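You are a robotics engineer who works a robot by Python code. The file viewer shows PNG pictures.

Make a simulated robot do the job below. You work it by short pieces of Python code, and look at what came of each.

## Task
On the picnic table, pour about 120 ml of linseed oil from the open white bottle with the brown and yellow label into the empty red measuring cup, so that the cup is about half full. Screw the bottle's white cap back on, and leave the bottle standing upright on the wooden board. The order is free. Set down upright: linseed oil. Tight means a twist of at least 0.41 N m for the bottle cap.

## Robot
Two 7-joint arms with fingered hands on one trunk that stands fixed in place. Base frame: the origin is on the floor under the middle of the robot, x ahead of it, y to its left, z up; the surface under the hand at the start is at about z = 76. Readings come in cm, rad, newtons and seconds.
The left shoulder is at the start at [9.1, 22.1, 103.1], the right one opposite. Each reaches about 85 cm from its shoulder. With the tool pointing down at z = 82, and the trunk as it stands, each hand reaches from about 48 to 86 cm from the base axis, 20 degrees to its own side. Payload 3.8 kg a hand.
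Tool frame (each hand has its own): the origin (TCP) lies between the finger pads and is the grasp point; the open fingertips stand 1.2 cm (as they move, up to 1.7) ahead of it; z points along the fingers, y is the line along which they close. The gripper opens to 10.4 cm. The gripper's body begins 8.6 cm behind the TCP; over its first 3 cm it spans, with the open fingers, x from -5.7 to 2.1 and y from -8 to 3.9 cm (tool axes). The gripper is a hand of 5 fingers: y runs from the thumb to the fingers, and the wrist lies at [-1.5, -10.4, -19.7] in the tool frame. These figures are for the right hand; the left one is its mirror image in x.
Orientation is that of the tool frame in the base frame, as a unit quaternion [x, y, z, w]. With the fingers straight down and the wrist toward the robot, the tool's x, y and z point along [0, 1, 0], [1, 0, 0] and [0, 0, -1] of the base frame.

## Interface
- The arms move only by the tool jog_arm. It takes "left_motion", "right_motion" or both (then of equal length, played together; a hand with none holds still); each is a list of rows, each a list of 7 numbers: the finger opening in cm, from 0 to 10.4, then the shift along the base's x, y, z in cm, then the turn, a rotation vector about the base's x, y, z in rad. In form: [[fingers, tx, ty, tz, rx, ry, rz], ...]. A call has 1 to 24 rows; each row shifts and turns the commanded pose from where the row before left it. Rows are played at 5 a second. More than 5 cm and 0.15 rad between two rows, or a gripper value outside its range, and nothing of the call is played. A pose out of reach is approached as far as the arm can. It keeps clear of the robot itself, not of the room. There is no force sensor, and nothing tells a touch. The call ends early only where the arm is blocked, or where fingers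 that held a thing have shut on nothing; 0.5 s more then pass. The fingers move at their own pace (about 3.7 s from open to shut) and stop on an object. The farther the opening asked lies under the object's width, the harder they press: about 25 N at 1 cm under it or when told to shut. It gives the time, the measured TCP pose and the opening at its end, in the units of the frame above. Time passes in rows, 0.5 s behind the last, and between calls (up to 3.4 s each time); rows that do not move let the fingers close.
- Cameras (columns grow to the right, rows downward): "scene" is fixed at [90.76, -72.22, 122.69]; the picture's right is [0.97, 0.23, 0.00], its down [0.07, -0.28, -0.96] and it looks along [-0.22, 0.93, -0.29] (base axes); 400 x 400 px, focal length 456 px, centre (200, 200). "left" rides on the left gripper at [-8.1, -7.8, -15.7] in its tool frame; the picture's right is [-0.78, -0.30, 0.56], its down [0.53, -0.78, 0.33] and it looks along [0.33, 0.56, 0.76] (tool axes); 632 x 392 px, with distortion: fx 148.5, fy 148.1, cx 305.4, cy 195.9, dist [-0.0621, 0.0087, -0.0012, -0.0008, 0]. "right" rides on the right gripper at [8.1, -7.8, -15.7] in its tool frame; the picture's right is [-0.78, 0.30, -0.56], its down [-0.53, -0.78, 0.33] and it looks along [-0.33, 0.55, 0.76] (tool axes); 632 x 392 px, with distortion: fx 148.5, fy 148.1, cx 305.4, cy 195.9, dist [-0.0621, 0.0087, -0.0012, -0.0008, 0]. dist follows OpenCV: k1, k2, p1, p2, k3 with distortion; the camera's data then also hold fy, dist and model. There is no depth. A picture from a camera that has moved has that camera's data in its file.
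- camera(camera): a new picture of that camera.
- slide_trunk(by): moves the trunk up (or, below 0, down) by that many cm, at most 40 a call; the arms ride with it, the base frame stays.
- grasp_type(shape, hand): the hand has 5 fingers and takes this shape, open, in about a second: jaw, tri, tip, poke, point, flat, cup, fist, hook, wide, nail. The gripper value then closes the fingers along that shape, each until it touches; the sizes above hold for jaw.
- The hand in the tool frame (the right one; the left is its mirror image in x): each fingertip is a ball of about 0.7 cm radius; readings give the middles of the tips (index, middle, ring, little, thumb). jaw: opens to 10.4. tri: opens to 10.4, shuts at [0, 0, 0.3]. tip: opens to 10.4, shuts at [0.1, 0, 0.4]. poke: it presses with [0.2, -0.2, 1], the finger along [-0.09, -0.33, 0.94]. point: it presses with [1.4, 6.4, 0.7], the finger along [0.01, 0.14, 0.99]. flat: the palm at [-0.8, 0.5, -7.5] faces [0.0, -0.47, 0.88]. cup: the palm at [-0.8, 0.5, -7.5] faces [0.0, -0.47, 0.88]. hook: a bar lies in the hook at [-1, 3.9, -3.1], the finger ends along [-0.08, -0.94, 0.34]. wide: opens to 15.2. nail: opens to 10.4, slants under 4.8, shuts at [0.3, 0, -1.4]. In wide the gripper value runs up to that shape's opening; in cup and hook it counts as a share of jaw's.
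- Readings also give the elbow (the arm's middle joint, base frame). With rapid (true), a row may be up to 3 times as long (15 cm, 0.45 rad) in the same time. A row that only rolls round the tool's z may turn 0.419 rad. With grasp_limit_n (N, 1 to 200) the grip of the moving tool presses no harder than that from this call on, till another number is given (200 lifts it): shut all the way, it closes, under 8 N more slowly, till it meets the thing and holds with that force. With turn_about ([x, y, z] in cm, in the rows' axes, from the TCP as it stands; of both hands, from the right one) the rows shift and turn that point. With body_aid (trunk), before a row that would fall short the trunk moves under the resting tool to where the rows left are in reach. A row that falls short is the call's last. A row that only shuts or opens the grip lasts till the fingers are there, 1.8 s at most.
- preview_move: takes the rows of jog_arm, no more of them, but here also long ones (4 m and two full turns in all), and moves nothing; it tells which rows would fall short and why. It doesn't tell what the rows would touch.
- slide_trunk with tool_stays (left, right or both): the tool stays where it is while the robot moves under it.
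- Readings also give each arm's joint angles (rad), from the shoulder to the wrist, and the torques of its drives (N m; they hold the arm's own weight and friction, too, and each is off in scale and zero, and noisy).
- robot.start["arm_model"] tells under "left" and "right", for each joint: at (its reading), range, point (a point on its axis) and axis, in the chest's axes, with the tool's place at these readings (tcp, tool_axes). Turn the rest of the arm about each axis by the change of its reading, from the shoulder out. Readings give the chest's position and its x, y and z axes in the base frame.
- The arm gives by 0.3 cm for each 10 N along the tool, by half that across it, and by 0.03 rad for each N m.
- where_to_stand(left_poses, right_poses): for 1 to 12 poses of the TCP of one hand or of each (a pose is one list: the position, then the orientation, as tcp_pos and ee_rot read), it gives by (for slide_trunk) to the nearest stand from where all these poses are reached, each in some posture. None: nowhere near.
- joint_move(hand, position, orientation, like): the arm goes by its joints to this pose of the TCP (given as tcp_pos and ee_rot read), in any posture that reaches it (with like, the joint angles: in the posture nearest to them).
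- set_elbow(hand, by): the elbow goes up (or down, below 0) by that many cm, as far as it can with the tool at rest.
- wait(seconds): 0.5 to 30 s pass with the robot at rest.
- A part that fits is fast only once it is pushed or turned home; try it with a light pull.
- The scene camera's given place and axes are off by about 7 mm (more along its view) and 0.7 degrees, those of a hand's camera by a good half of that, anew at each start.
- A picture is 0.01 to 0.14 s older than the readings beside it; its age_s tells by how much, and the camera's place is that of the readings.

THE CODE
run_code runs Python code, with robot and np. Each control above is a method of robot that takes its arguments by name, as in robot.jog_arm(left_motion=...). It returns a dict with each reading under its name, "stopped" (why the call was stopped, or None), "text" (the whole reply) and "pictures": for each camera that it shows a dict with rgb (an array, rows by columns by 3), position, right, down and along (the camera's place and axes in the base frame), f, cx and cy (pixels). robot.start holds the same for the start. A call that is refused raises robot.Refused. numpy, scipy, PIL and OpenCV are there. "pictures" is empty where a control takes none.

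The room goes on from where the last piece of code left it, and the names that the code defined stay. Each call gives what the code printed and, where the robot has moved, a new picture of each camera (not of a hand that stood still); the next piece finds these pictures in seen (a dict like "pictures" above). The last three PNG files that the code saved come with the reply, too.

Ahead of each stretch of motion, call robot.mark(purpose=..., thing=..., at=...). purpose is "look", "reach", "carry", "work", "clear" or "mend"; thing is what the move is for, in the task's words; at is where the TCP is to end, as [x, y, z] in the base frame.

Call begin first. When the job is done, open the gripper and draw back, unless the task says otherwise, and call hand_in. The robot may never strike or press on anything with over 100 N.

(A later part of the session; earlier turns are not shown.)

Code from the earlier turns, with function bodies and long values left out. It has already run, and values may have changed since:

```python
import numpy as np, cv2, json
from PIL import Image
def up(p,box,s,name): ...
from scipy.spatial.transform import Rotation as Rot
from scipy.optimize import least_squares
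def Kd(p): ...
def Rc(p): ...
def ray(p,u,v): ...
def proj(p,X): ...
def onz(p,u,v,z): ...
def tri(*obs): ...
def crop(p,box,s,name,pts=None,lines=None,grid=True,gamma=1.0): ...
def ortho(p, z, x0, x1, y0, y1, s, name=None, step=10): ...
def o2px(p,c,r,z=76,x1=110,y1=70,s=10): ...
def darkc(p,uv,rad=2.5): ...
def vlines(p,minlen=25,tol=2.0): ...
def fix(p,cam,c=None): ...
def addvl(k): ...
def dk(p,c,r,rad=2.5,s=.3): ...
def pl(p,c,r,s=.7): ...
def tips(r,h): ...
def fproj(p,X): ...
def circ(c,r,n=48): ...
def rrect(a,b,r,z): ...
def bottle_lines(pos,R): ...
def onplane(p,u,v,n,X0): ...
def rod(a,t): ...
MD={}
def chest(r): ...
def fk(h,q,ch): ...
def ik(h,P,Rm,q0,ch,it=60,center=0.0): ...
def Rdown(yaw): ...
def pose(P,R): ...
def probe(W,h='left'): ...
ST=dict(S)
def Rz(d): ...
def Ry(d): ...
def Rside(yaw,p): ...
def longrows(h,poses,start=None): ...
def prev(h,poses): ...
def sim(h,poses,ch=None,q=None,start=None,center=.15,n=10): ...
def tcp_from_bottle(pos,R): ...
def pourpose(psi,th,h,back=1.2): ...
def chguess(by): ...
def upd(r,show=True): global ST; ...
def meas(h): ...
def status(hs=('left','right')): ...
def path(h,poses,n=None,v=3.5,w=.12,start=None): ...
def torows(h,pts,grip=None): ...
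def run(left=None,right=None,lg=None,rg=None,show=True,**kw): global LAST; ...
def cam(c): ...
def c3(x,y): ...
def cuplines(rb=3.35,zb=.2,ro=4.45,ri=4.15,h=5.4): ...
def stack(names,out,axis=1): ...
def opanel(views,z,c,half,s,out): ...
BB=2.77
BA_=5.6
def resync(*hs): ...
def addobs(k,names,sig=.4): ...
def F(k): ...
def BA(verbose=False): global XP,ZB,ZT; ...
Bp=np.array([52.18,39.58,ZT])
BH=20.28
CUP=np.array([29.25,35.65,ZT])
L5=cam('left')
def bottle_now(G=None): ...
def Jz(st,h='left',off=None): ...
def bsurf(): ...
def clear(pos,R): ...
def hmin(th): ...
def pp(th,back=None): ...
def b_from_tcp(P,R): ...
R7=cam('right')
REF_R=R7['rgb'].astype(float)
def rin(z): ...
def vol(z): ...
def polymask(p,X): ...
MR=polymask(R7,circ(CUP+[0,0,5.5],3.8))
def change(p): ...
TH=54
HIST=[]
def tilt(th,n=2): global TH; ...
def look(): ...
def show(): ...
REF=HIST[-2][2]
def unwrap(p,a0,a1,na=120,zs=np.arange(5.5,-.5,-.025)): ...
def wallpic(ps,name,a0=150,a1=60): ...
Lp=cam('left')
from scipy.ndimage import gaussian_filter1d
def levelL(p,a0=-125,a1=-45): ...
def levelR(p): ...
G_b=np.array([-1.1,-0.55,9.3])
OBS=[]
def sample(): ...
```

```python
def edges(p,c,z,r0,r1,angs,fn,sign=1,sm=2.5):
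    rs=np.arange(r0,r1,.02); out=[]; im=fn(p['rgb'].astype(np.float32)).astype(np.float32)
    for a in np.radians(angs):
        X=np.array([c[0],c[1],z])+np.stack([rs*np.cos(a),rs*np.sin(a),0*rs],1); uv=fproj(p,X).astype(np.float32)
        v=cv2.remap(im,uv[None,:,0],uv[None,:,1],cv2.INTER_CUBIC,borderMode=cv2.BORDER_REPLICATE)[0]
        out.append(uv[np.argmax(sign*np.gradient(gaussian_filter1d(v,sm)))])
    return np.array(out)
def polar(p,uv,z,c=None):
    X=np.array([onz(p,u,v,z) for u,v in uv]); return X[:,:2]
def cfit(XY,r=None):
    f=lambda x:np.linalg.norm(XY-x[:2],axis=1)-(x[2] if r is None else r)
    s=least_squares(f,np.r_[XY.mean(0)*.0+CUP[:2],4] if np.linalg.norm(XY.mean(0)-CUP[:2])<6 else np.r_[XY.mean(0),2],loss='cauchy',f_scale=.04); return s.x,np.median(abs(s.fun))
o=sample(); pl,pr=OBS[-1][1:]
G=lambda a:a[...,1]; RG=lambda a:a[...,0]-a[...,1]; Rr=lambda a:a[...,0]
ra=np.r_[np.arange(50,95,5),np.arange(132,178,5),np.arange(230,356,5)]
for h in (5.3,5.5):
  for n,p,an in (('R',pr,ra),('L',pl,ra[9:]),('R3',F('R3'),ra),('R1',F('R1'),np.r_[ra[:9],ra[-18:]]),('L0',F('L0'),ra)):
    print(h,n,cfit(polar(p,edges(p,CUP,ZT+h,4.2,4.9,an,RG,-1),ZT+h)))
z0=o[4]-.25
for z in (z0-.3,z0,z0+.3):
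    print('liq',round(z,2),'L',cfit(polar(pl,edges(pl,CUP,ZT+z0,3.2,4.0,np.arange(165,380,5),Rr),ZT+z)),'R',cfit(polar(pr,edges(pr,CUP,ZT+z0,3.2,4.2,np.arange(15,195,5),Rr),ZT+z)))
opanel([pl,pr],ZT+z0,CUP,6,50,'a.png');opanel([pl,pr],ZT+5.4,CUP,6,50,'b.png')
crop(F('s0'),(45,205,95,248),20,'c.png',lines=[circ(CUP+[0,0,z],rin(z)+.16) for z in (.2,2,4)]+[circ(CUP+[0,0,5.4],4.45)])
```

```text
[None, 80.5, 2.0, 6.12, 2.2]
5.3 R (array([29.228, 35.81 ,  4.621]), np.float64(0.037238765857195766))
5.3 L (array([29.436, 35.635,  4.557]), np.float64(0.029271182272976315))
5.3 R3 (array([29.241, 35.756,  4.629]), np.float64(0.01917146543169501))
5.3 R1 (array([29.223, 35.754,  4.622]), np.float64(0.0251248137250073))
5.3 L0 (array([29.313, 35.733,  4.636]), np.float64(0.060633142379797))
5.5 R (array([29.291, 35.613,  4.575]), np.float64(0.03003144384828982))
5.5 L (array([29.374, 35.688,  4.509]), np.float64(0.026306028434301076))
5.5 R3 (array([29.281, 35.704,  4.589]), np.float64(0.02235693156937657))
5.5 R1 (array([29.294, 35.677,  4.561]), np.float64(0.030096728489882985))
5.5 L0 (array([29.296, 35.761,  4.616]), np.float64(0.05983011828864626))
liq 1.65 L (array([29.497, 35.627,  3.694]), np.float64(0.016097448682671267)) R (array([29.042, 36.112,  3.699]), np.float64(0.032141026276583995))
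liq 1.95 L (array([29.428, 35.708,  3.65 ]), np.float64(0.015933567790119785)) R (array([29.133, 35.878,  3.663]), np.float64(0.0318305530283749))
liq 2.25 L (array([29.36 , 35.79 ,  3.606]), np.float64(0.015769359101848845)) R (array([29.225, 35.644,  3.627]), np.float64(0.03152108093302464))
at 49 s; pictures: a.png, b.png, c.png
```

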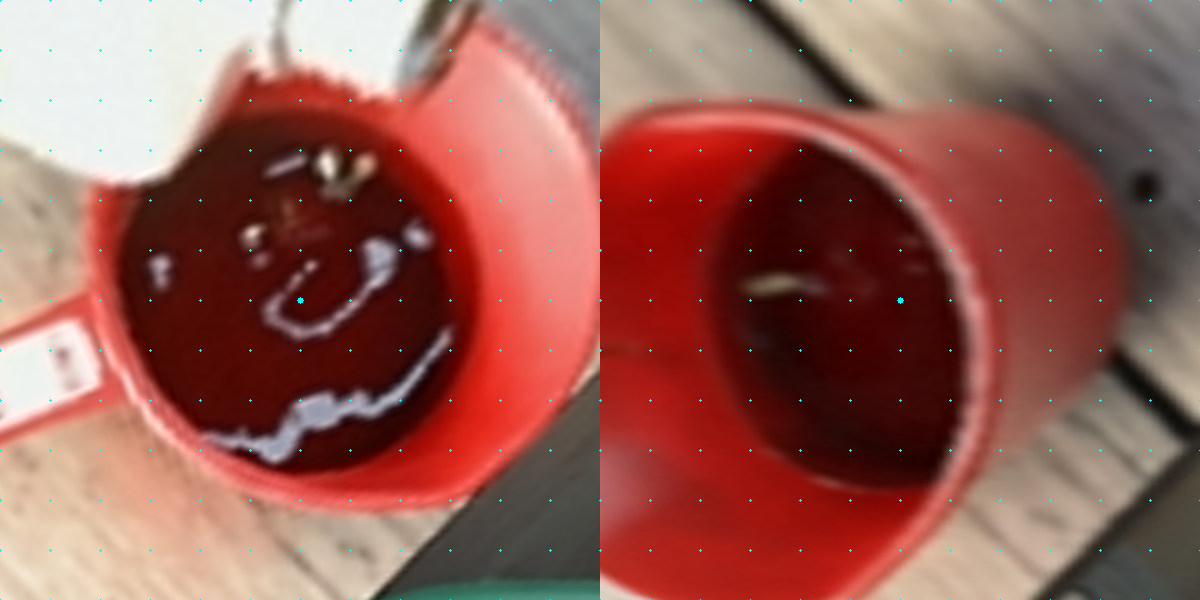

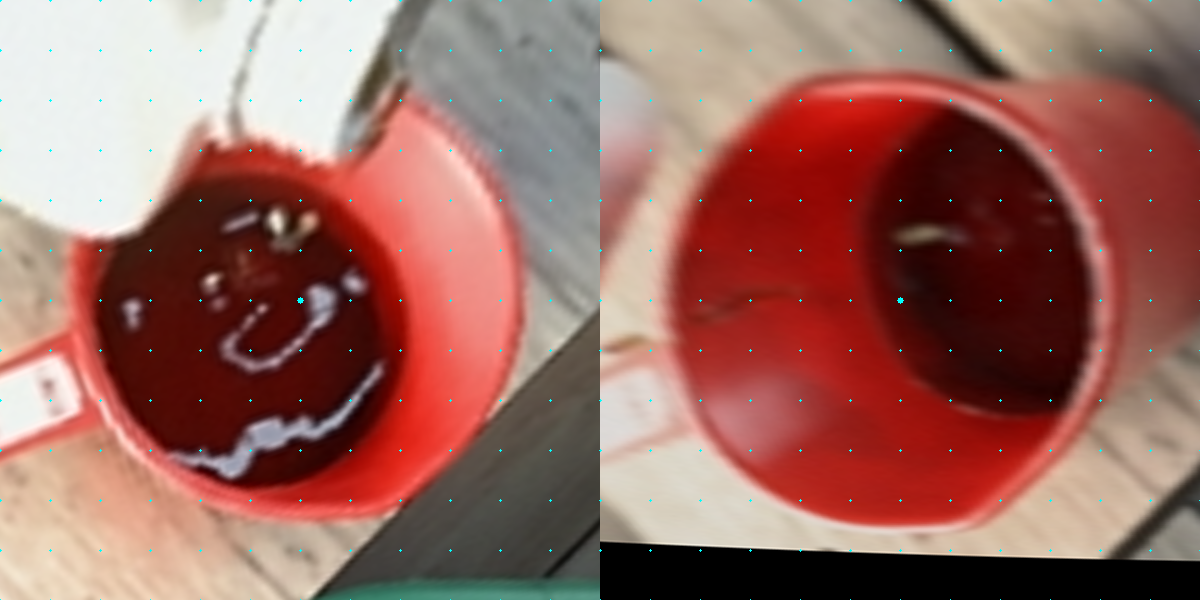

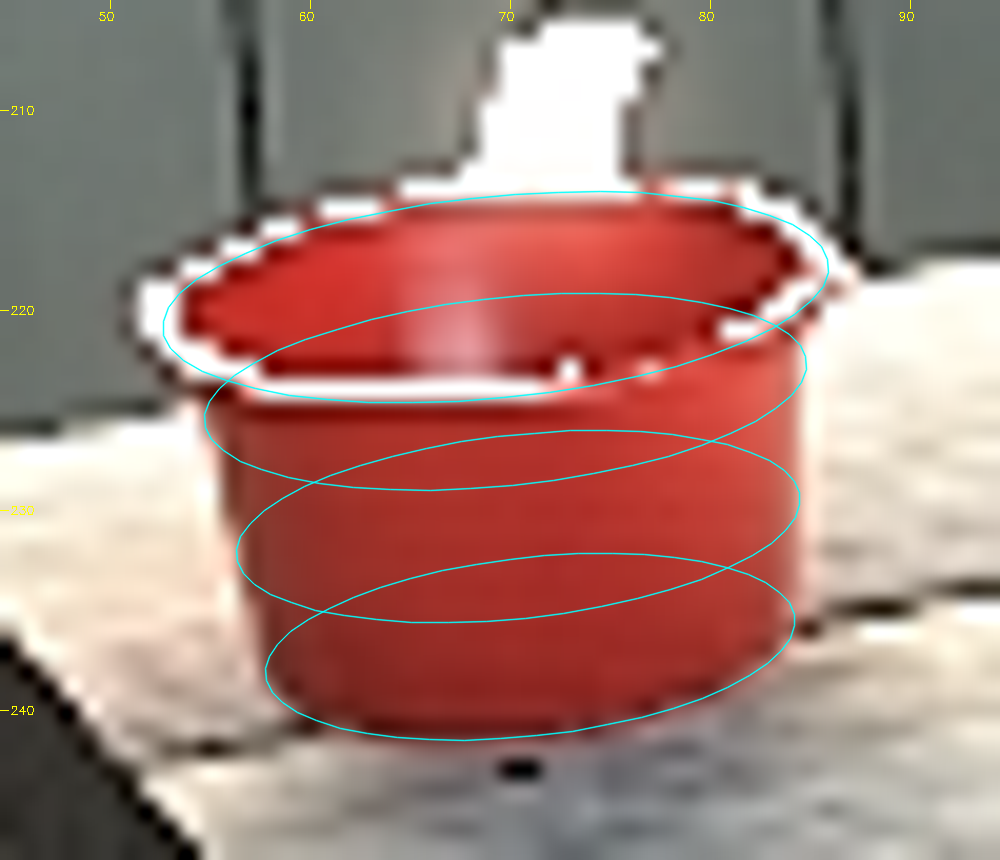

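```python
BACK=1.3
tilt(84,3)
t0=ST['time']
for i in range(60):
    z=levelR(look()); print(round(z,2),end=' ')
    if z>=3.17: break
    if i in (25,42) and z<3.12: tilt(TH+.7,1)
run(left=[pp(t) for t in (TH-4,TH-10,TH-16,TH-21,TH-24)],lg=3.5); TH-=24
o=sample(); print(vol(o[4]-.11))
crop(OBS[-1][2],(0,0,200,170),6,'a.png'); crop(OBS[-1][1],(330,120,480,270),6,'b.png')
```

```text
2.65 2.72 2.75 2.75 2.8 2.9 2.95 2.97 3.0 3.02 3.07 3.15 3.2 t 57.8 chest [-0.43, 0.0, 120.29]
left [35.6  45.91 88.06] dP [-0.159  0.005  0.162] dR deg [-0.05  0.43 -0.1 ] grip 4.25 
  q [0.145, 1.915, -0.766, 1.721, -0.295, 0.684, 1.763] tau [5.73, 10.0, 6.18, -2.94, 0.75, 0.39, -0.01] elb [5.25, 50.05, 127.86]
[None, 60.0, 2.77, 5.82, 3.45]
129.58028002241792
at 58 s; pictures: scene, left, a.png, b.png
```

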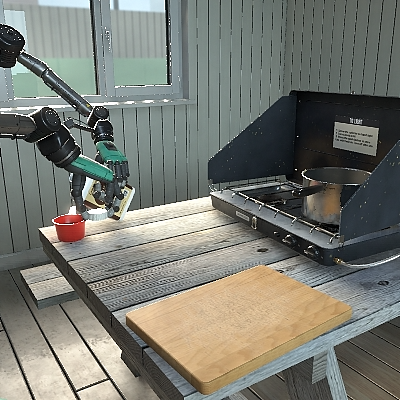

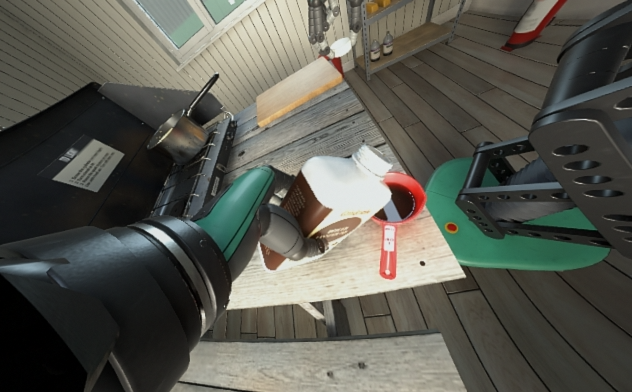

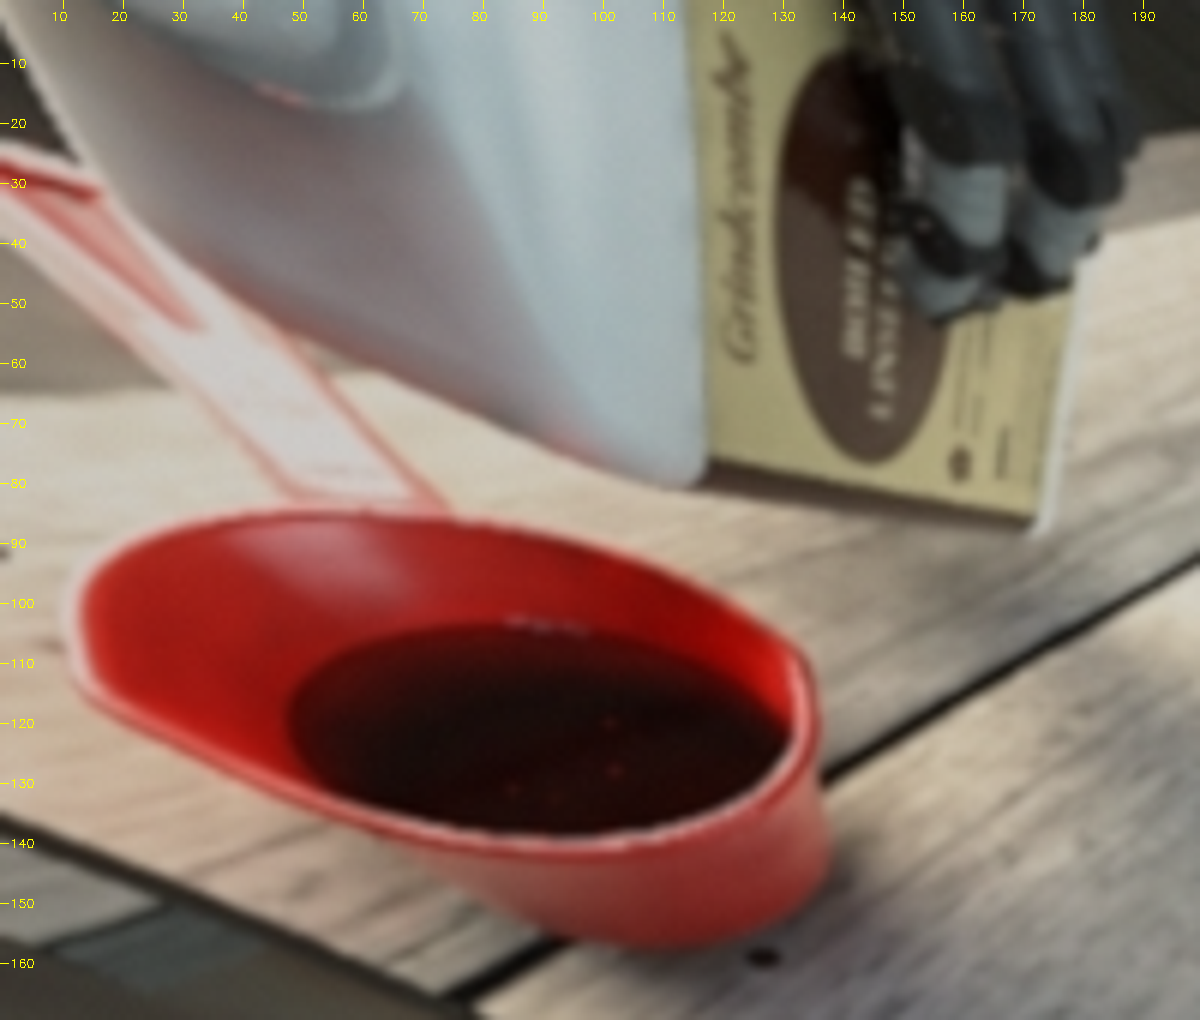

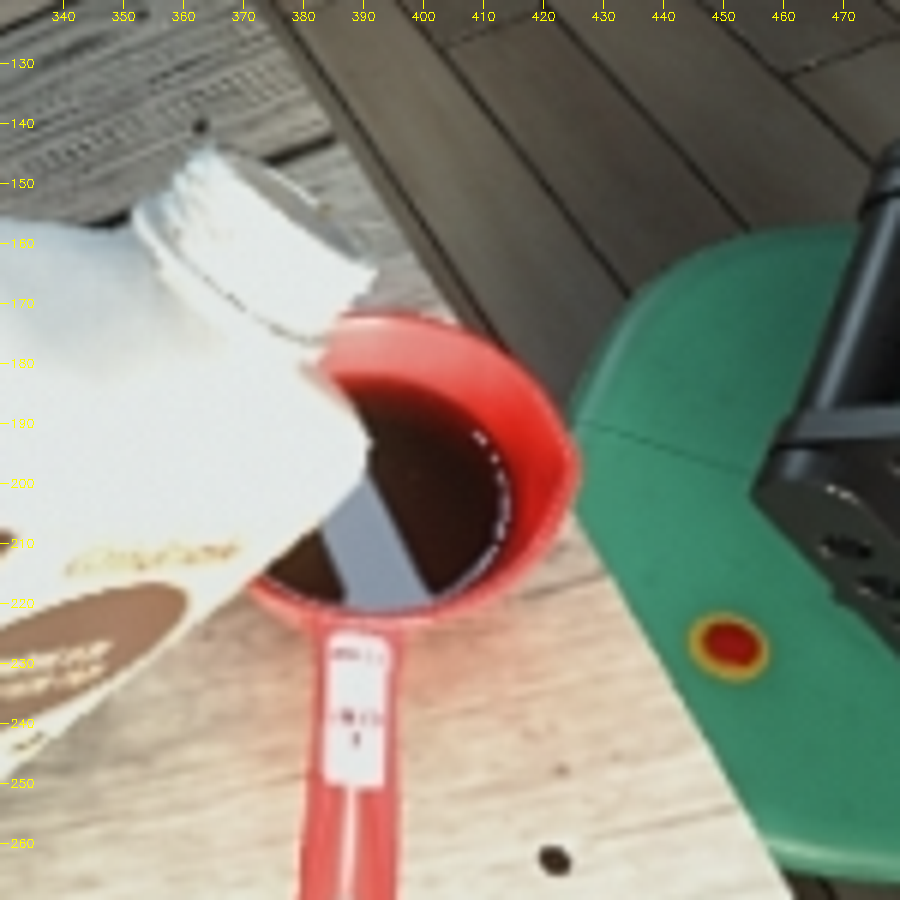

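```python
o=sample(); pl,pr=OBS[-1][1:]; ST8=dict(ST)
for z in (3.1,3.3,3.5):
    print('liq',z,round(vol(z-.04)),'R',cfit(polar(pr,edges(pr,CUP,ZT+3.3,3.3,4.3,np.arange(15,195,5),Rr),ZT+z)))
crop(L5,(250,135,405,280),7,'a.png');crop(pl,(250,135,405,280),7,'b.png',gamma=1.6)
```

```text
[None, 60.0, 2.77, 5.82, 3.47]
liq 3.1 117 R (array([29.167, 35.944,  3.863]), np.float64(0.02447499695379407))
liq 3.3 126 R (array([29.23 , 35.782,  3.836]), np.float64(0.024213578081053955))
liq 3.5 135 R (array([29.293, 35.619,  3.81 ]), np.float64(0.023957901969004824))
at 58 s; pictures: a.png, b.png
```

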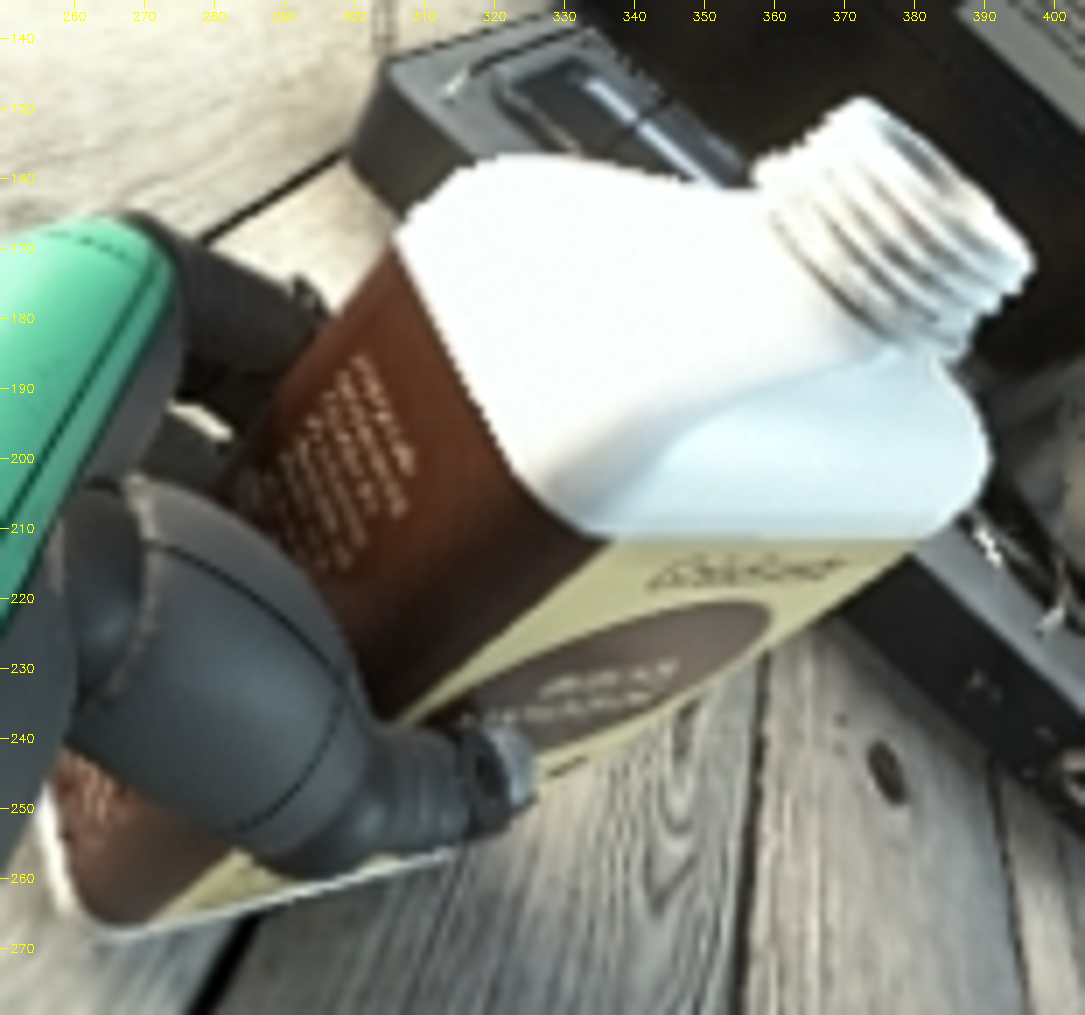

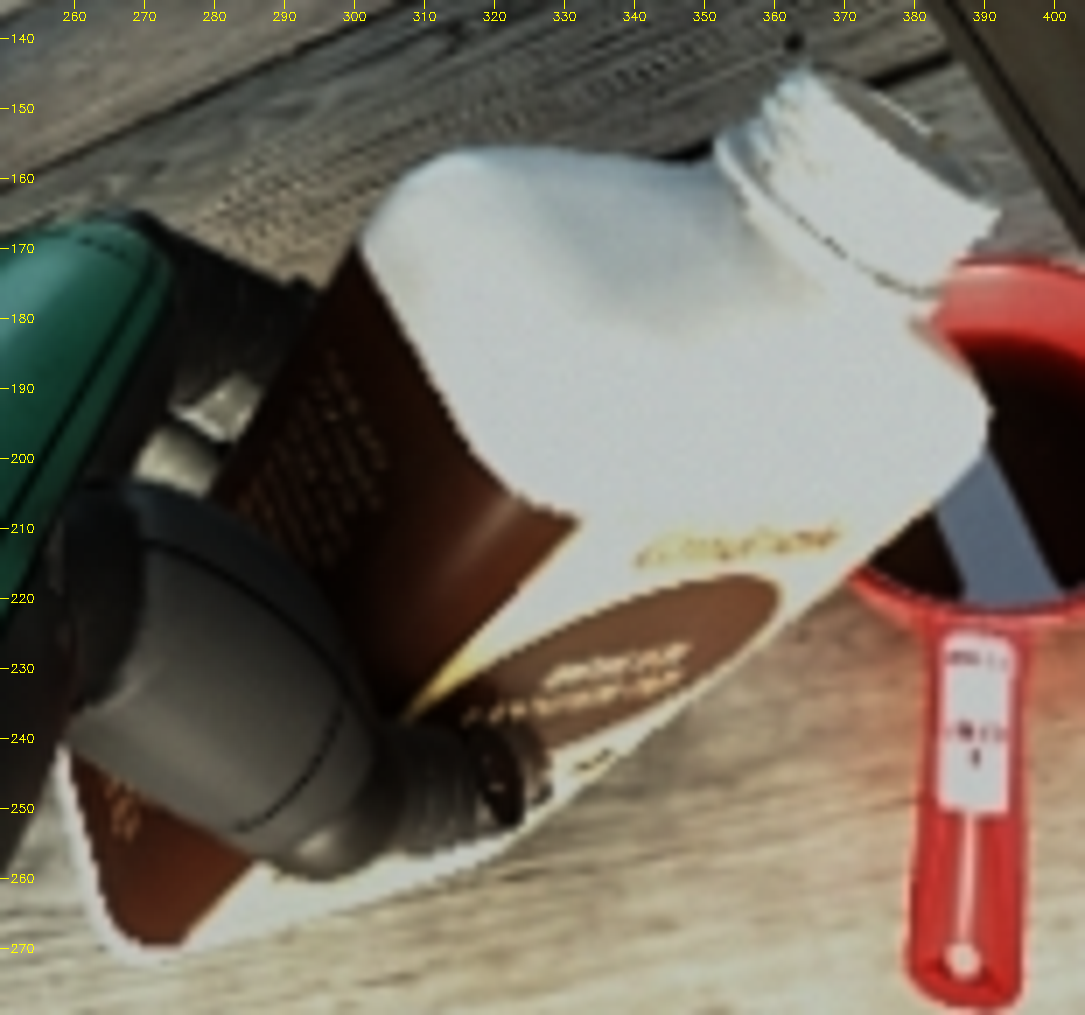

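```python
c7=lambda x,y:(250+x/7-.5,135+y/7-.5)
B5=Bp+[0,-.17,0]
FE={}
for n,xy in dict(ltop=(612,540),lbot=(150,919),oval=(769,622),flower=(566,768),G=(652,583),e=(843,570),B=(542,690),D=(680,663),ltopfar=(918,541)).items():
    FE[n]=onplane(L5,*c7(*xy),[0,1,0],B5+[0,-BB,0])-B5
FE['txt']=onplane(L5,*c7(408,468),[1,0,0],B5+[-BA_,0,0])-B5
FE['brown']=onplane(L5,*c7(395,245),[1,0,0],B5+[-BA_+.3,0,0])-B5
nrm=(L5['position']-B5)*[1,1,0]
FE['m1']=onplane(L5,*c7(862,98),nrm,B5)-B5;FE['m2']=onplane(L5,*c7(1033,268),nrm,B5)-B5
for k,v in FE.items(): print(k,v)
def fitb(obs,b0,extra=None):
    def f(x):
        R=Rot.from_rotvec(x[3:])*b0[1]; p=b0[0]+b0[1].apply(G_b)+x[:3]-R.apply(G_b)
        return np.concatenate([fproj(c,p+R.apply(X))[0]-uv for c,X,uv in obs]+[x[:3]/.7])
    s=least_squares(f,np.zeros(6),loss='soft_l1'); x=s.x; print(np.round(s.fun,1))
    R=Rot.from_rotvec(x[3:])*b0[1]; return b0[0]+b0[1].apply(G_b)+x[:3]-R.apply(G_b),R
G_b=np.array([-1.1,0.1,9.3])
ob=dict(ltop=(580,518),lbot=(182,943),oval=(779,598),flower=(594,762),G=(640,560),e=(837,538),B=(546,684),D=(688,648),txt=(380,462),brown=(358,248),m1=(797,63),m2=(1000,212))
b=fitb([(pl,FE[k],c7(*v)) for k,v in ob.items()],bottle_now())
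P,R=meas('left'); GB=b[1].inv().apply(P-b[0]); GR=b[1].inv()*R
print(GB,(GR*Ry(90).inv()).as_euler('yxz',degrees=True))
crop(pr,(0,0,200,170),5,'a.png',lines=bottle_lines(*b));crop(cam('scene'),(40,140,160,250),7,'b.png',lines=bottle_lines(*b))
```

```text
ltop [-3.531 -2.77  15.276]
lbot [-3.538 -2.77   1.047]
oval [ 2.584 -2.77  13.339]
flower [ 3.063 -2.77   7.354]
G [-1.752 -2.77  14.369]
e [ 2.535 -2.77  14.998]
B [-1.049 -2.77  11.125]
D [ 1.69  -2.77  11.926]
ltopfar [ 3.515 -2.77  15.943]
txt [-5.6   -1.283 14.431]
brown [-5.3    1.828 15.44 ]
m1 [-0.748  1.287 20.28 ]
m2 [ 0.858 -1.476 20.224]
[ 0.8 -0.1  0.6  0.  -0.6  0.1 -0.4  0.5 -0.2  0.2  0.7  0.1  0.1 -0.4  0.  -0.2 -0.4 -0.1 -0.4 -0.1  1.2 -0.2 -1.   0.2  0.1  0.1 -0.3]
[-1.206  0.046  9.462] [23.998  4.009 -0.785]
at 58 s; pictures: a.png, b.png
```

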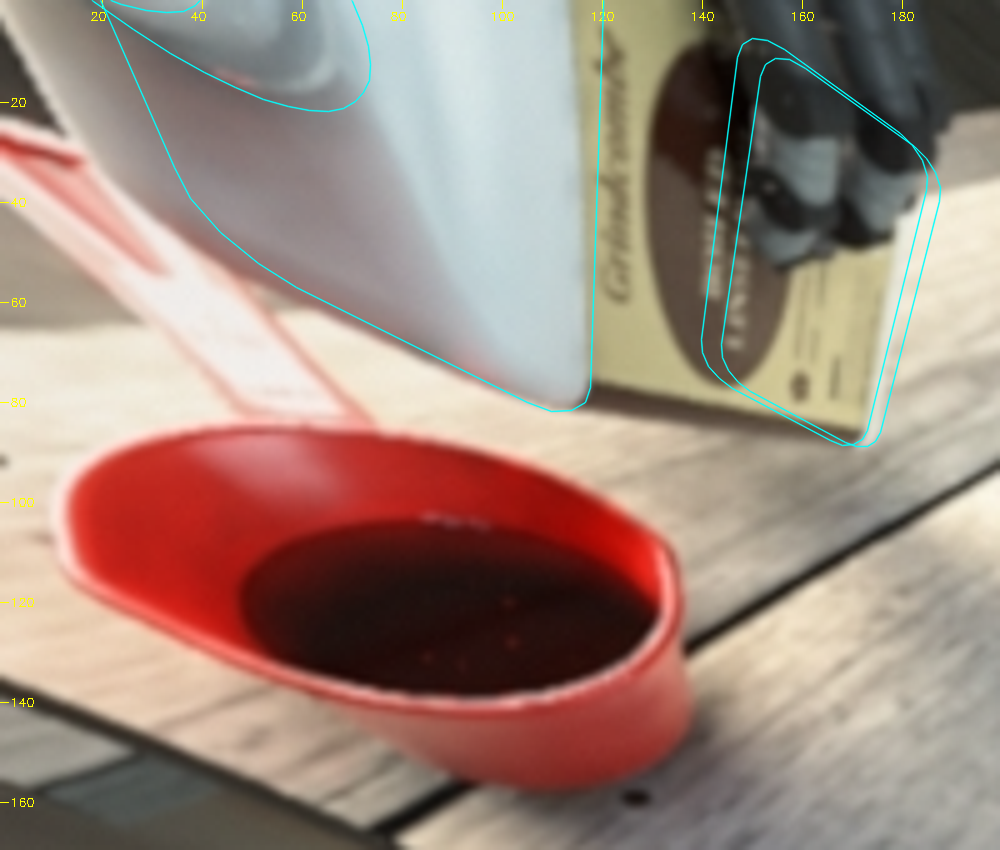

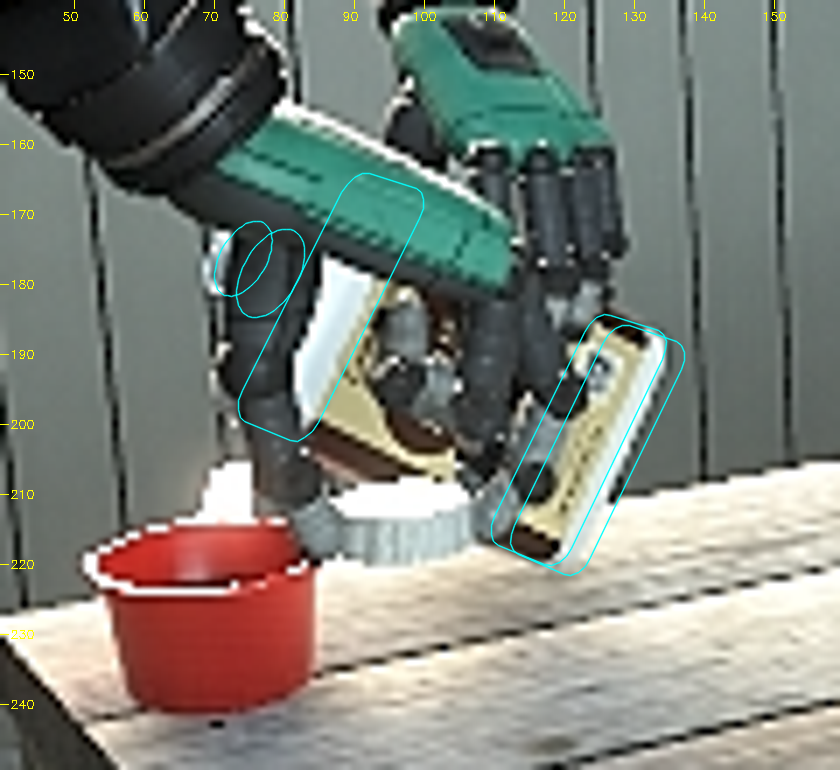

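```python
def tcp_from_bottle(pos,R): return np.array(pos,float)+R.apply(GB),R*GR
def b_from_tcp(P,R): Rb=R*GR.inv(); return P-Rb.apply(GB),Rb
def bottle_now(): return b_from_tcp(*meas('left'))
PL=np.array([71,-2.3,ZB]);PYAW=-45
way=[tcp_from_bottle([45,47,ZT+4.8],Rz(-110)*Ry(20)),tcp_from_bottle([55,38,ZT+5.5],Rz(-88)*Ry(2)),tcp_from_bottle([65,18,ZT+5.5],Rz(-64)),tcp_from_bottle(PL+[0,0,1.8],Rz(PYAW))]
pt=path('left',way,n=24)
pr_=path('right',[([55,-2,102],Rdown(35)),([65,-9,106],Rdown(25))],n=14);pr_+=[pr_[-1]]*10
rows=np.array(torows('left',pt)); print(np.linalg.norm(rows[:,1:4],axis=1).max(),np.linalg.norm(rows[:,4:],axis=1).max())
for P,R in pt[::2]:
    b=b_from_tcp(P,R); print(np.round(P,1),'tilt %.0f'%np.degrees(np.arccos(b[1].apply([0,0,1])[2])),np.round(clear(*b),1),'wrist',np.round(P+R.apply([1.5,-10.4,-19.7])))
t=robot.preview_move(left_motion=torows('left',pt),right_motion=torows('right',pr_))['text'];print(t)
if 'short' not in t and np.linalg.norm(rows[:,4:],axis=1).max()<.15 and np.linalg.norm(rows[:,1:4],axis=1).max()<5 and min(min(clear(*b_from_tcp(*p))) for p in pt)>.8:
    robot.mark(purpose='carry',thing='linseed oil bottle',at=list(map(float,tcp_from_bottle(PL,Rz(PYAW))[0])))
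    run(left=pt,right=pr_)
```

```text
3.849213778856443 0.12840383749151735
[36.  45.9 88. ] tilt 54 [0.8 2.9] wrist [ 31.  56. 107.]
[38.  45.8 88.8] tilt 43 [1.2 4.5] wrist [ 33.  59. 106.]
[41.4 45.4 89.7] tilt 30 [2.  6.4] wrist [ 37.  62. 104.]
[45.4 44.8 90.3] tilt 17 [3.2 9.1] wrist [ 40.  63. 102.]
[51.  42.  90.9] tilt 7 [ 4.5 13.9] wrist [43. 61. 99.]
[55.8 38.  91.1] tilt 1 [ 5.4 19.2] wrist [44. 56. 97.]
[59.3 32.3 91.1] tilt 1 [ 5.4 21.9] wrist [45. 48. 97.]
[62.3 25.3 91.1] tilt 1 [ 5.4 25.6] wrist [46. 39. 97.]
[64.8 18.4 91.1] tilt 0 [ 5.5 30.1] wrist [47. 30. 97.]
[67.  11.7 90.8] tilt 0 [ 5.2 35.2] wrist [48. 22. 97.]
[68.8  4.9 90.2] tilt 0 [ 4.6 40.9] wrist [49. 13. 96.]
[70.  -0.7 89.6] tilt 0 [ 4.  45.6] wrist [49.  5. 95.]
every row is in reach
left fingertips at the last pose, as now bent (base frame): [[72.7, 0.2, 90.1], [72.1, 0.7, 88.4], [71.4, 1.4, 87.1], [70.1, 2.5, 86.3], [67.9, -4.1, 89.4]]
right fingertips at the last pose, as now bent (base frame): [[66.8, -7.3, 105.6], [67.6, -8.7, 105.7], [65.6, -11.5, 112.6], [66.0, -12.6, 113.1], [62.8, -10.1, 105.7]]
t 64.0 chest [-0.23, 0.02, 120.22]
left [70.18 -1.41 89.69] dP [0.    0.005 0.197] dR deg [0.08 0.03 0.29] grip 4.25 
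  q [0.89, 0.234, -1.11, 1.185, -0.443, -0.731, 2.637] tau [15.72, -1.05, 5.83, 6.63, -1.24, 0.53, 0.09] elb [25.17, 26.17, 100.49]
right [ 64.88  -8.95 106.02] dP [-0.12  0.05  0.02] dR deg [-0.19  0.12 -0.09] grip 3.47 
  q [1.758, 0.543, -1.545, 1.281, -1.724, 1.058, -2.789] tau [11.66, 0.58, 8.04, 0.64, -0.3, -0.49, 0.01] elb [29.74, -34.57, 122.5]
at 64 s; pictures: scene, right, left
```

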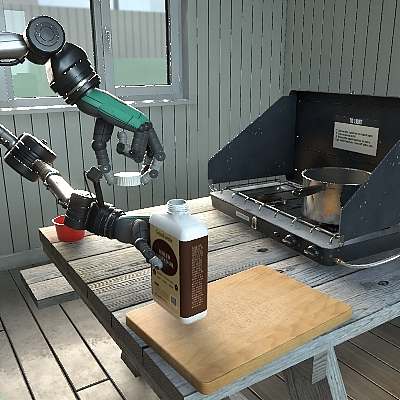

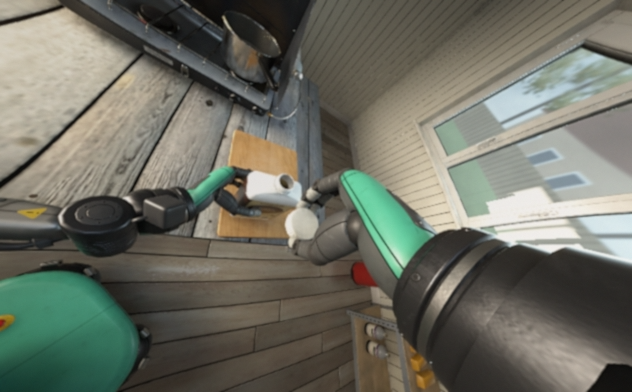

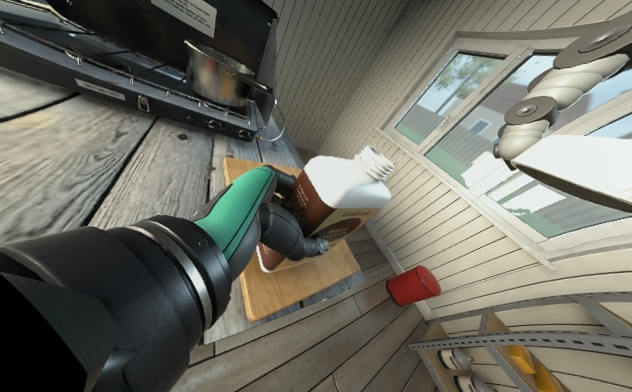

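```python
R9,L9,s9=[fix(seen[c],c) for c in ('right','left','scene')];ST9=dict(ST)
b=bottle_now()
def blines(b): return bottle_lines(*b)+[b[0]+b[1].apply([[x,y,1.2],[x,y,15.7]]) for x,y in ((4.4,-BB),(-4.4,-BB),(BA_,1.5),(BA_,-1.5))]
brd=np.array([XP[k] for k in ('b1','b2','b3','b4','b1')])
crop(s9,(105,160,235,335),7,'a.png',lines=blines(b)+[brd],pts=np.r_[tips(ST,'left')[4:],tips(ST,'right')])
crop(R9,(205,120,335,250),7,'b.png',lines=blines(b),pts=brd)
crop(L9,(250,135,405,280),7,'c.png',pts=b[0]+b[1].apply(np.array(list(FE.values()))))
prev('right',[([71,-2.3,102],Rdown(30))]+[([71,-2.3,99],Rdown(y)) for y in (30,35,40,45,50)])
prev('right',[([71,-2.3,102],Rdown(30))]+[([71,-2.3,99],Rdown(y)) for y in (0,-20,-30,-40,-50,-60)])
```

```text
right hand would fall short: row 1, 2, 3, 4, 5, 6 (row 1: joint 7 at its end (1 is at the shoulder); short by 2.2 cm and 0.017 rad; the last pose is in reach with the trunk moved by -5.0 cm; with body_aid the robot looks for a place from which the rows are in reach)
right fingertips at the last pose, as now bent (base frame): [[71.9, 0.0, 98.6], [73.3, -1.0, 98.7], [72.6, -4.3, 105.6], [73.4, -5.2, 106.1], [69.4, -4.2, 98.7]]
right hand would fall short: row 1, 5, 6, 7 (row 1: joint 7 at its end (1 is at the shoulder); short by 2.2 cm and 0.017 rad; no clear posture reaches the last pose from here; it does with the tool turned by [0.262, -0.454, 0.0] rad about the base axes; with body_aid the robot looks for a place from which the rows are in reach)
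right fingertips at the last pose, as now bent (base frame): [[72.9, -4.0, 98.6], [71.4, -5.0, 98.7], [68.6, -3.2, 105.6], [67.5, -3.7, 106.1], [69.8, -0.3, 98.7]]
at 64 s; pictures: scene, a.png, b.png, c.png
```

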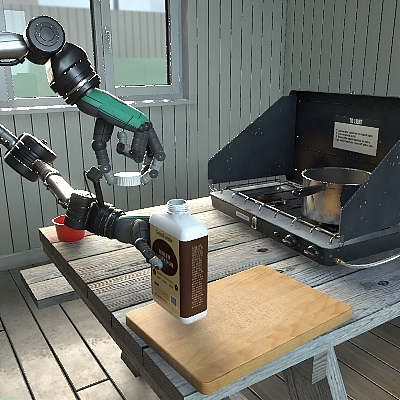

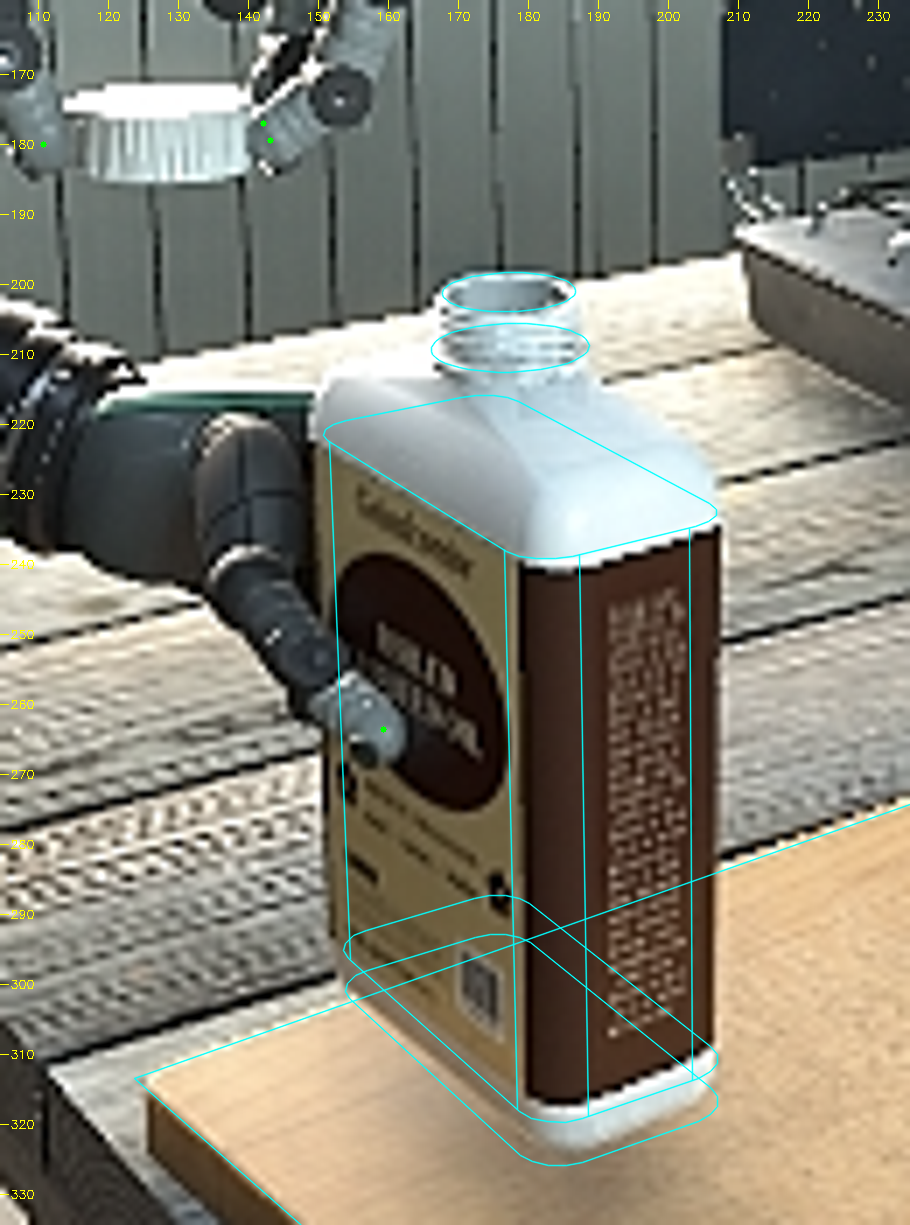

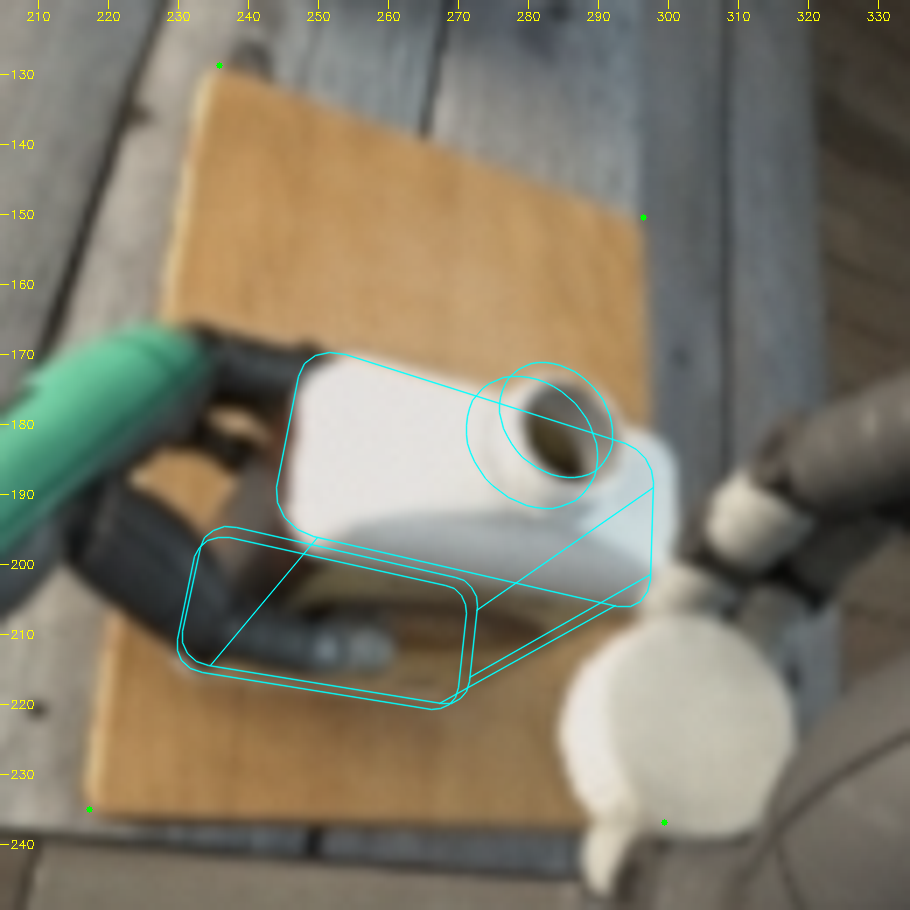

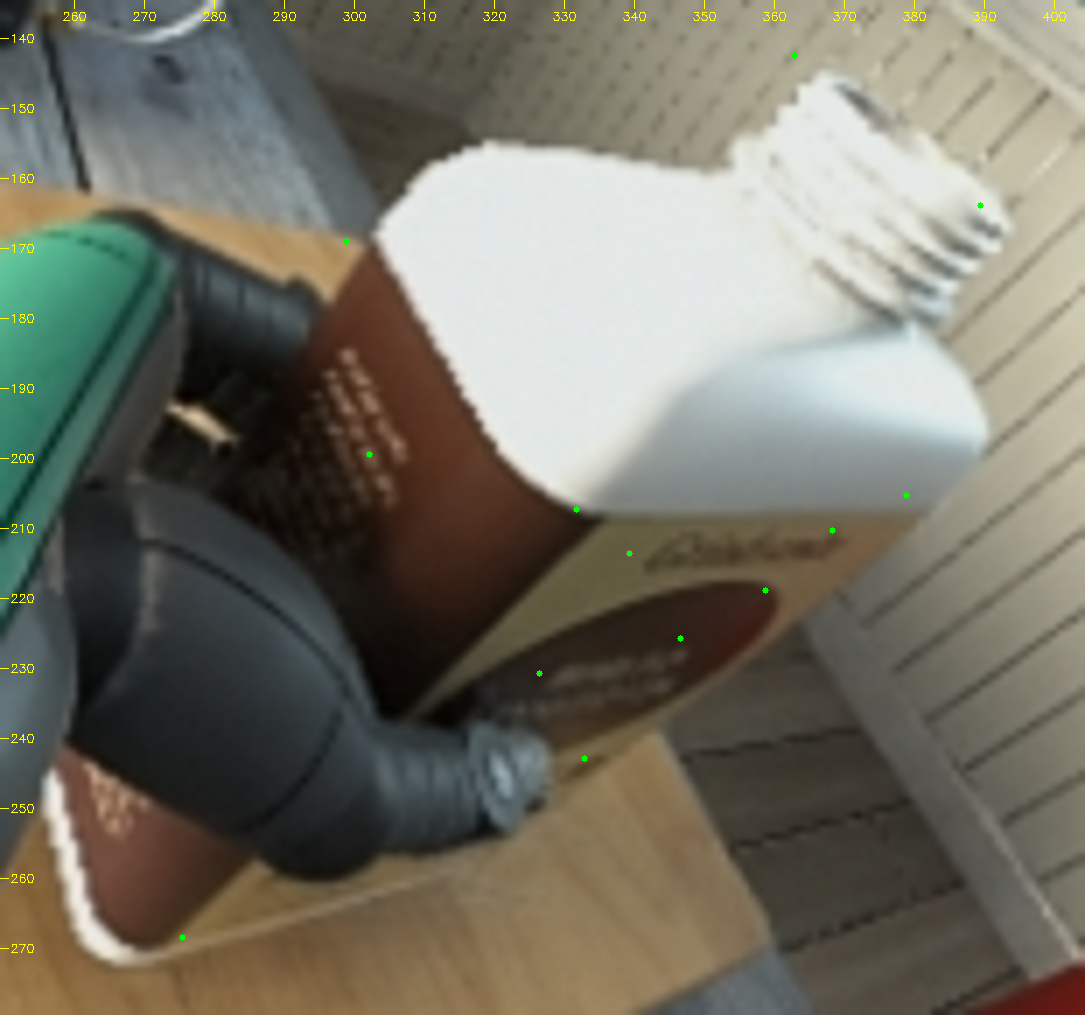

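```python
def lineedge(p,a,b,fn=lambda a:a.mean(2),w=2.2,n=30,t0=.06,t1=.94):
    a,b=np.array(a,float),np.array(b,float); d=(b-a)/np.linalg.norm(b-a); m=np.array([-d[1],d[0]]); im=fn(p['rgb'].astype(np.float32)).astype(np.float32)
    ss=np.arange(-w-1,w+1,.1); G_=[]
    ts=np.linspace(t0,t1,n)
    for t in ts:
        uv=(a+t*(b-a)+ss[:,None]*m).astype(np.float32); v=cv2.remap(im,uv[None,:,0],uv[None,:,1],cv2.INTER_CUBIC)[0]; G_.append(np.gradient(gaussian_filter1d(v,4)))
    G_=np.array(G_); G_*=np.sign(G_.sum()); return a+ts[:,None]*(b-a)+ss[G_.argmax(1)][:,None]*m
def planen(p,uv):
    r=np.array([ray(p,*q) for q in uv]); 
    for _ in range(2):
        n=np.linalg.svd(r)[2][-1]; e=abs(r@n); r=r[e<=max(3*np.median(e),1e-4)]
    return np.linalg.svd(r)[2][-1]
def vertical(s,L,ds=(0,0)):
    ds=np.array(ds)
    N=[planen(s,lineedge(s,ds+(178.3,239.8),ds+(179.8,315.8))),planen(s,lineedge(s,ds+(207.6,235),ds+(206.8,308))),
       planen(L,np.r_[lineedge(L,c7(604,515),c7(425,695)),lineedge(L,c7(240,868),c7(168,943),fn=lambda a:a[...,1],n=15)])]
    N=np.array(N); v=np.linalg.svd(N)[2][-1]; v*=np.sign(v[2]); print('tilt deg',np.degrees(v[:2]),'res',np.degrees(N@v),np.degrees(N[:,2])); return v
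v=vertical(s9,L9)
print('ref L5',np.degrees(planen(L5,np.r_[lineedge(L5,c7(612,540),c7(410,708)),lineedge(L5,c7(225,857),c7(155,915),fn=lambda a:a[...,1],n=15)])))
M=tri((s9,176.7,201.3),(R9,285.6,181.3),(L9,*c7(920,148)));print('mouth',M, 'base',M[0]-BH*v,'model',b[0],b[0]+b[1].apply([0,0,BH]))
print('corners',tri((s9,178.3,239.8),(L9,*c7(925,510))),tri((s9,150.3,222.3),(L9,*c7(604,515))),tri((s9,153,294.5),(L9,*c7(164,947))))
```

```text
tilt deg [ 1.178 -2.213] res [ 0.365  0.351 -0.031] [-0.175  1.074  1.808]
ref L5 [ 25.878 -51.119  -0.035]
mouth (array([ 71.008,  -2.824, 100.57 ]), [0.08, 0.09, 0.13]) base [70.591 -2.041 80.309] model [71.    -2.278 80.226] [ 71.01   -2.306 100.506]
corners (array([72.552, -7.623, 95.738]), [0.0, 0.0]) (array([65.907, -1.894, 96.164]), [0.08, 0.08]) (array([65.781, -1.484, 82.014]), [0.0, 0.0])
at 64 s; pictures: none, as the robot has not moved
```

```python
Rb=Rot.align_vectors([v],[b[1].apply([0,0,1])])[0]*b[1]; pb=M[0]-BH*v
P,R=meas('left'); GB=Rb.inv().apply(P-pb); GR=Rb.inv()*R; print(GB,(GR*Ry(90).inv()).as_euler('yxz',degrees=True))
q=np.array(ST['left_joint angles'])
for by in (15,12,9,6,3,0):
    ch=chguess(by); q,e,m=ik('left',P,R.as_matrix(),q,ch); pts=fk('left',q,ch)[2]
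    sh=ch[0]+ch[1]@MD['right']['pt'][1]
    ys=[y for y in range(-90,100,2) if np.linalg.norm(np.array([70.7,-2.3,99])+Rdown(y).apply([-1.5,-10.44,-19.72])-sh)<61]
    print(by,np.round(q,2),np.round(pts[3],1),'right yaw range',ys[0],ys[-1])
```

```text
[-1.127  0.281  9.339] [21.665  3.329 -0.636]
15 [ 0.9   0.24 -1.11  1.2  -0.44 -0.74  2.63] [ 25.4  26.4 100.5] right yaw range -22 38
12 [ 0.95  0.28 -1.09  1.32 -0.35 -0.81  2.54] [26.3 27.7 97.6] right yaw range -28 44
9 [ 0.99  0.32 -1.07  1.44 -0.28 -0.89  2.46] [27.3 28.7 94.8] right yaw range -32 50
6 [ 1.04  0.35 -1.04  1.55 -0.22 -0.97  2.4 ] [28.7 29.6 92. ] right yaw range -38 56
3 [ 1.1   0.36 -1.01  1.65 -0.16 -1.06  2.34] [30.1 30.2 89.1] right yaw range -40 60
0 [ 1.16  0.37 -0.98  1.74 -0.11 -1.14  2.28] [31.7 30.5 86.4] right yaw range -42 62
at 64 s; pictures: none, as the robot has not moved
```

```python
PL=np.array([70.8,-2.3,ZB])
gP=tcp_from_bottle(PL+[0,0,-.05],Rz(PYAW))
robot.mark(purpose='carry',thing='linseed oil bottle',at=list(map(float,gP[0])))
r=robot.slide_trunk(by=-9,tool_stays='both'); upd(r); STair=dict(ST)
if not r.get('stopped') and ST['left_elbow'][2]>89:
    run(left=path('left',[(gP[0]-[0,0,.15],gP[1])],n=4))
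    s10,L10,R10=cam('scene'),cam('left'),cam('right');ST10=dict(ST)
    b=(PL,Rz(PYAW))
    crop(s10,(105,160,235,345),7,'a.png',lines=blines(b)+[brd])
    crop(L10,(250,135,405,280),7,'c.png')
    crop(R10,(235,150,335,250),10,'b.png',lines=[circ(PL+[0,0,BH],1.65)])
```

```text
t 66.1 chest [2.65, 0.02, 110.86]
left [70.21 -1.29 89.57] dP [0.03  0.125 0.077] dR deg [0.08 0.03 0.29] grip 4.23 
  q [1.033, 0.349, -1.049, 1.548, -0.22, -0.967, 2.407] tau [14.81, -1.04, 6.61, 5.78, -1.52, 1.21, 0.14] elb [28.56, 29.58, 92.43]
right [ 65.01  -8.96 106.12] dP [0.01 0.04 0.12] dR deg [-0.19  0.12 -0.09] grip 3.4 
  q [2.004, 0.564, -1.463, 1.332, -1.656, 1.243, -2.772] tau [10.83, -0.09, 7.51, 0.23, -0.4, -0.54, -0.01] elb [31.78, -35.16, 116.49]
t 67.5 chest [2.66, 0.02, 110.86]
left [70.28 -1.34 87.5 ] dP [ 0.078 -0.036  0.13 ] dR deg [ 0.3   0.13 -0.01] grip 4.23 
  q [0.984, 0.342, -1.042, 1.511, -0.297, -0.895, 2.475] tau [13.78, -0.71, 6.17, 5.93, -1.15, 0.72, 0.07] elb [27.65, 29.43, 90.9]
at 67 s; pictures: scene, left, a.png, c.png, b.png
```

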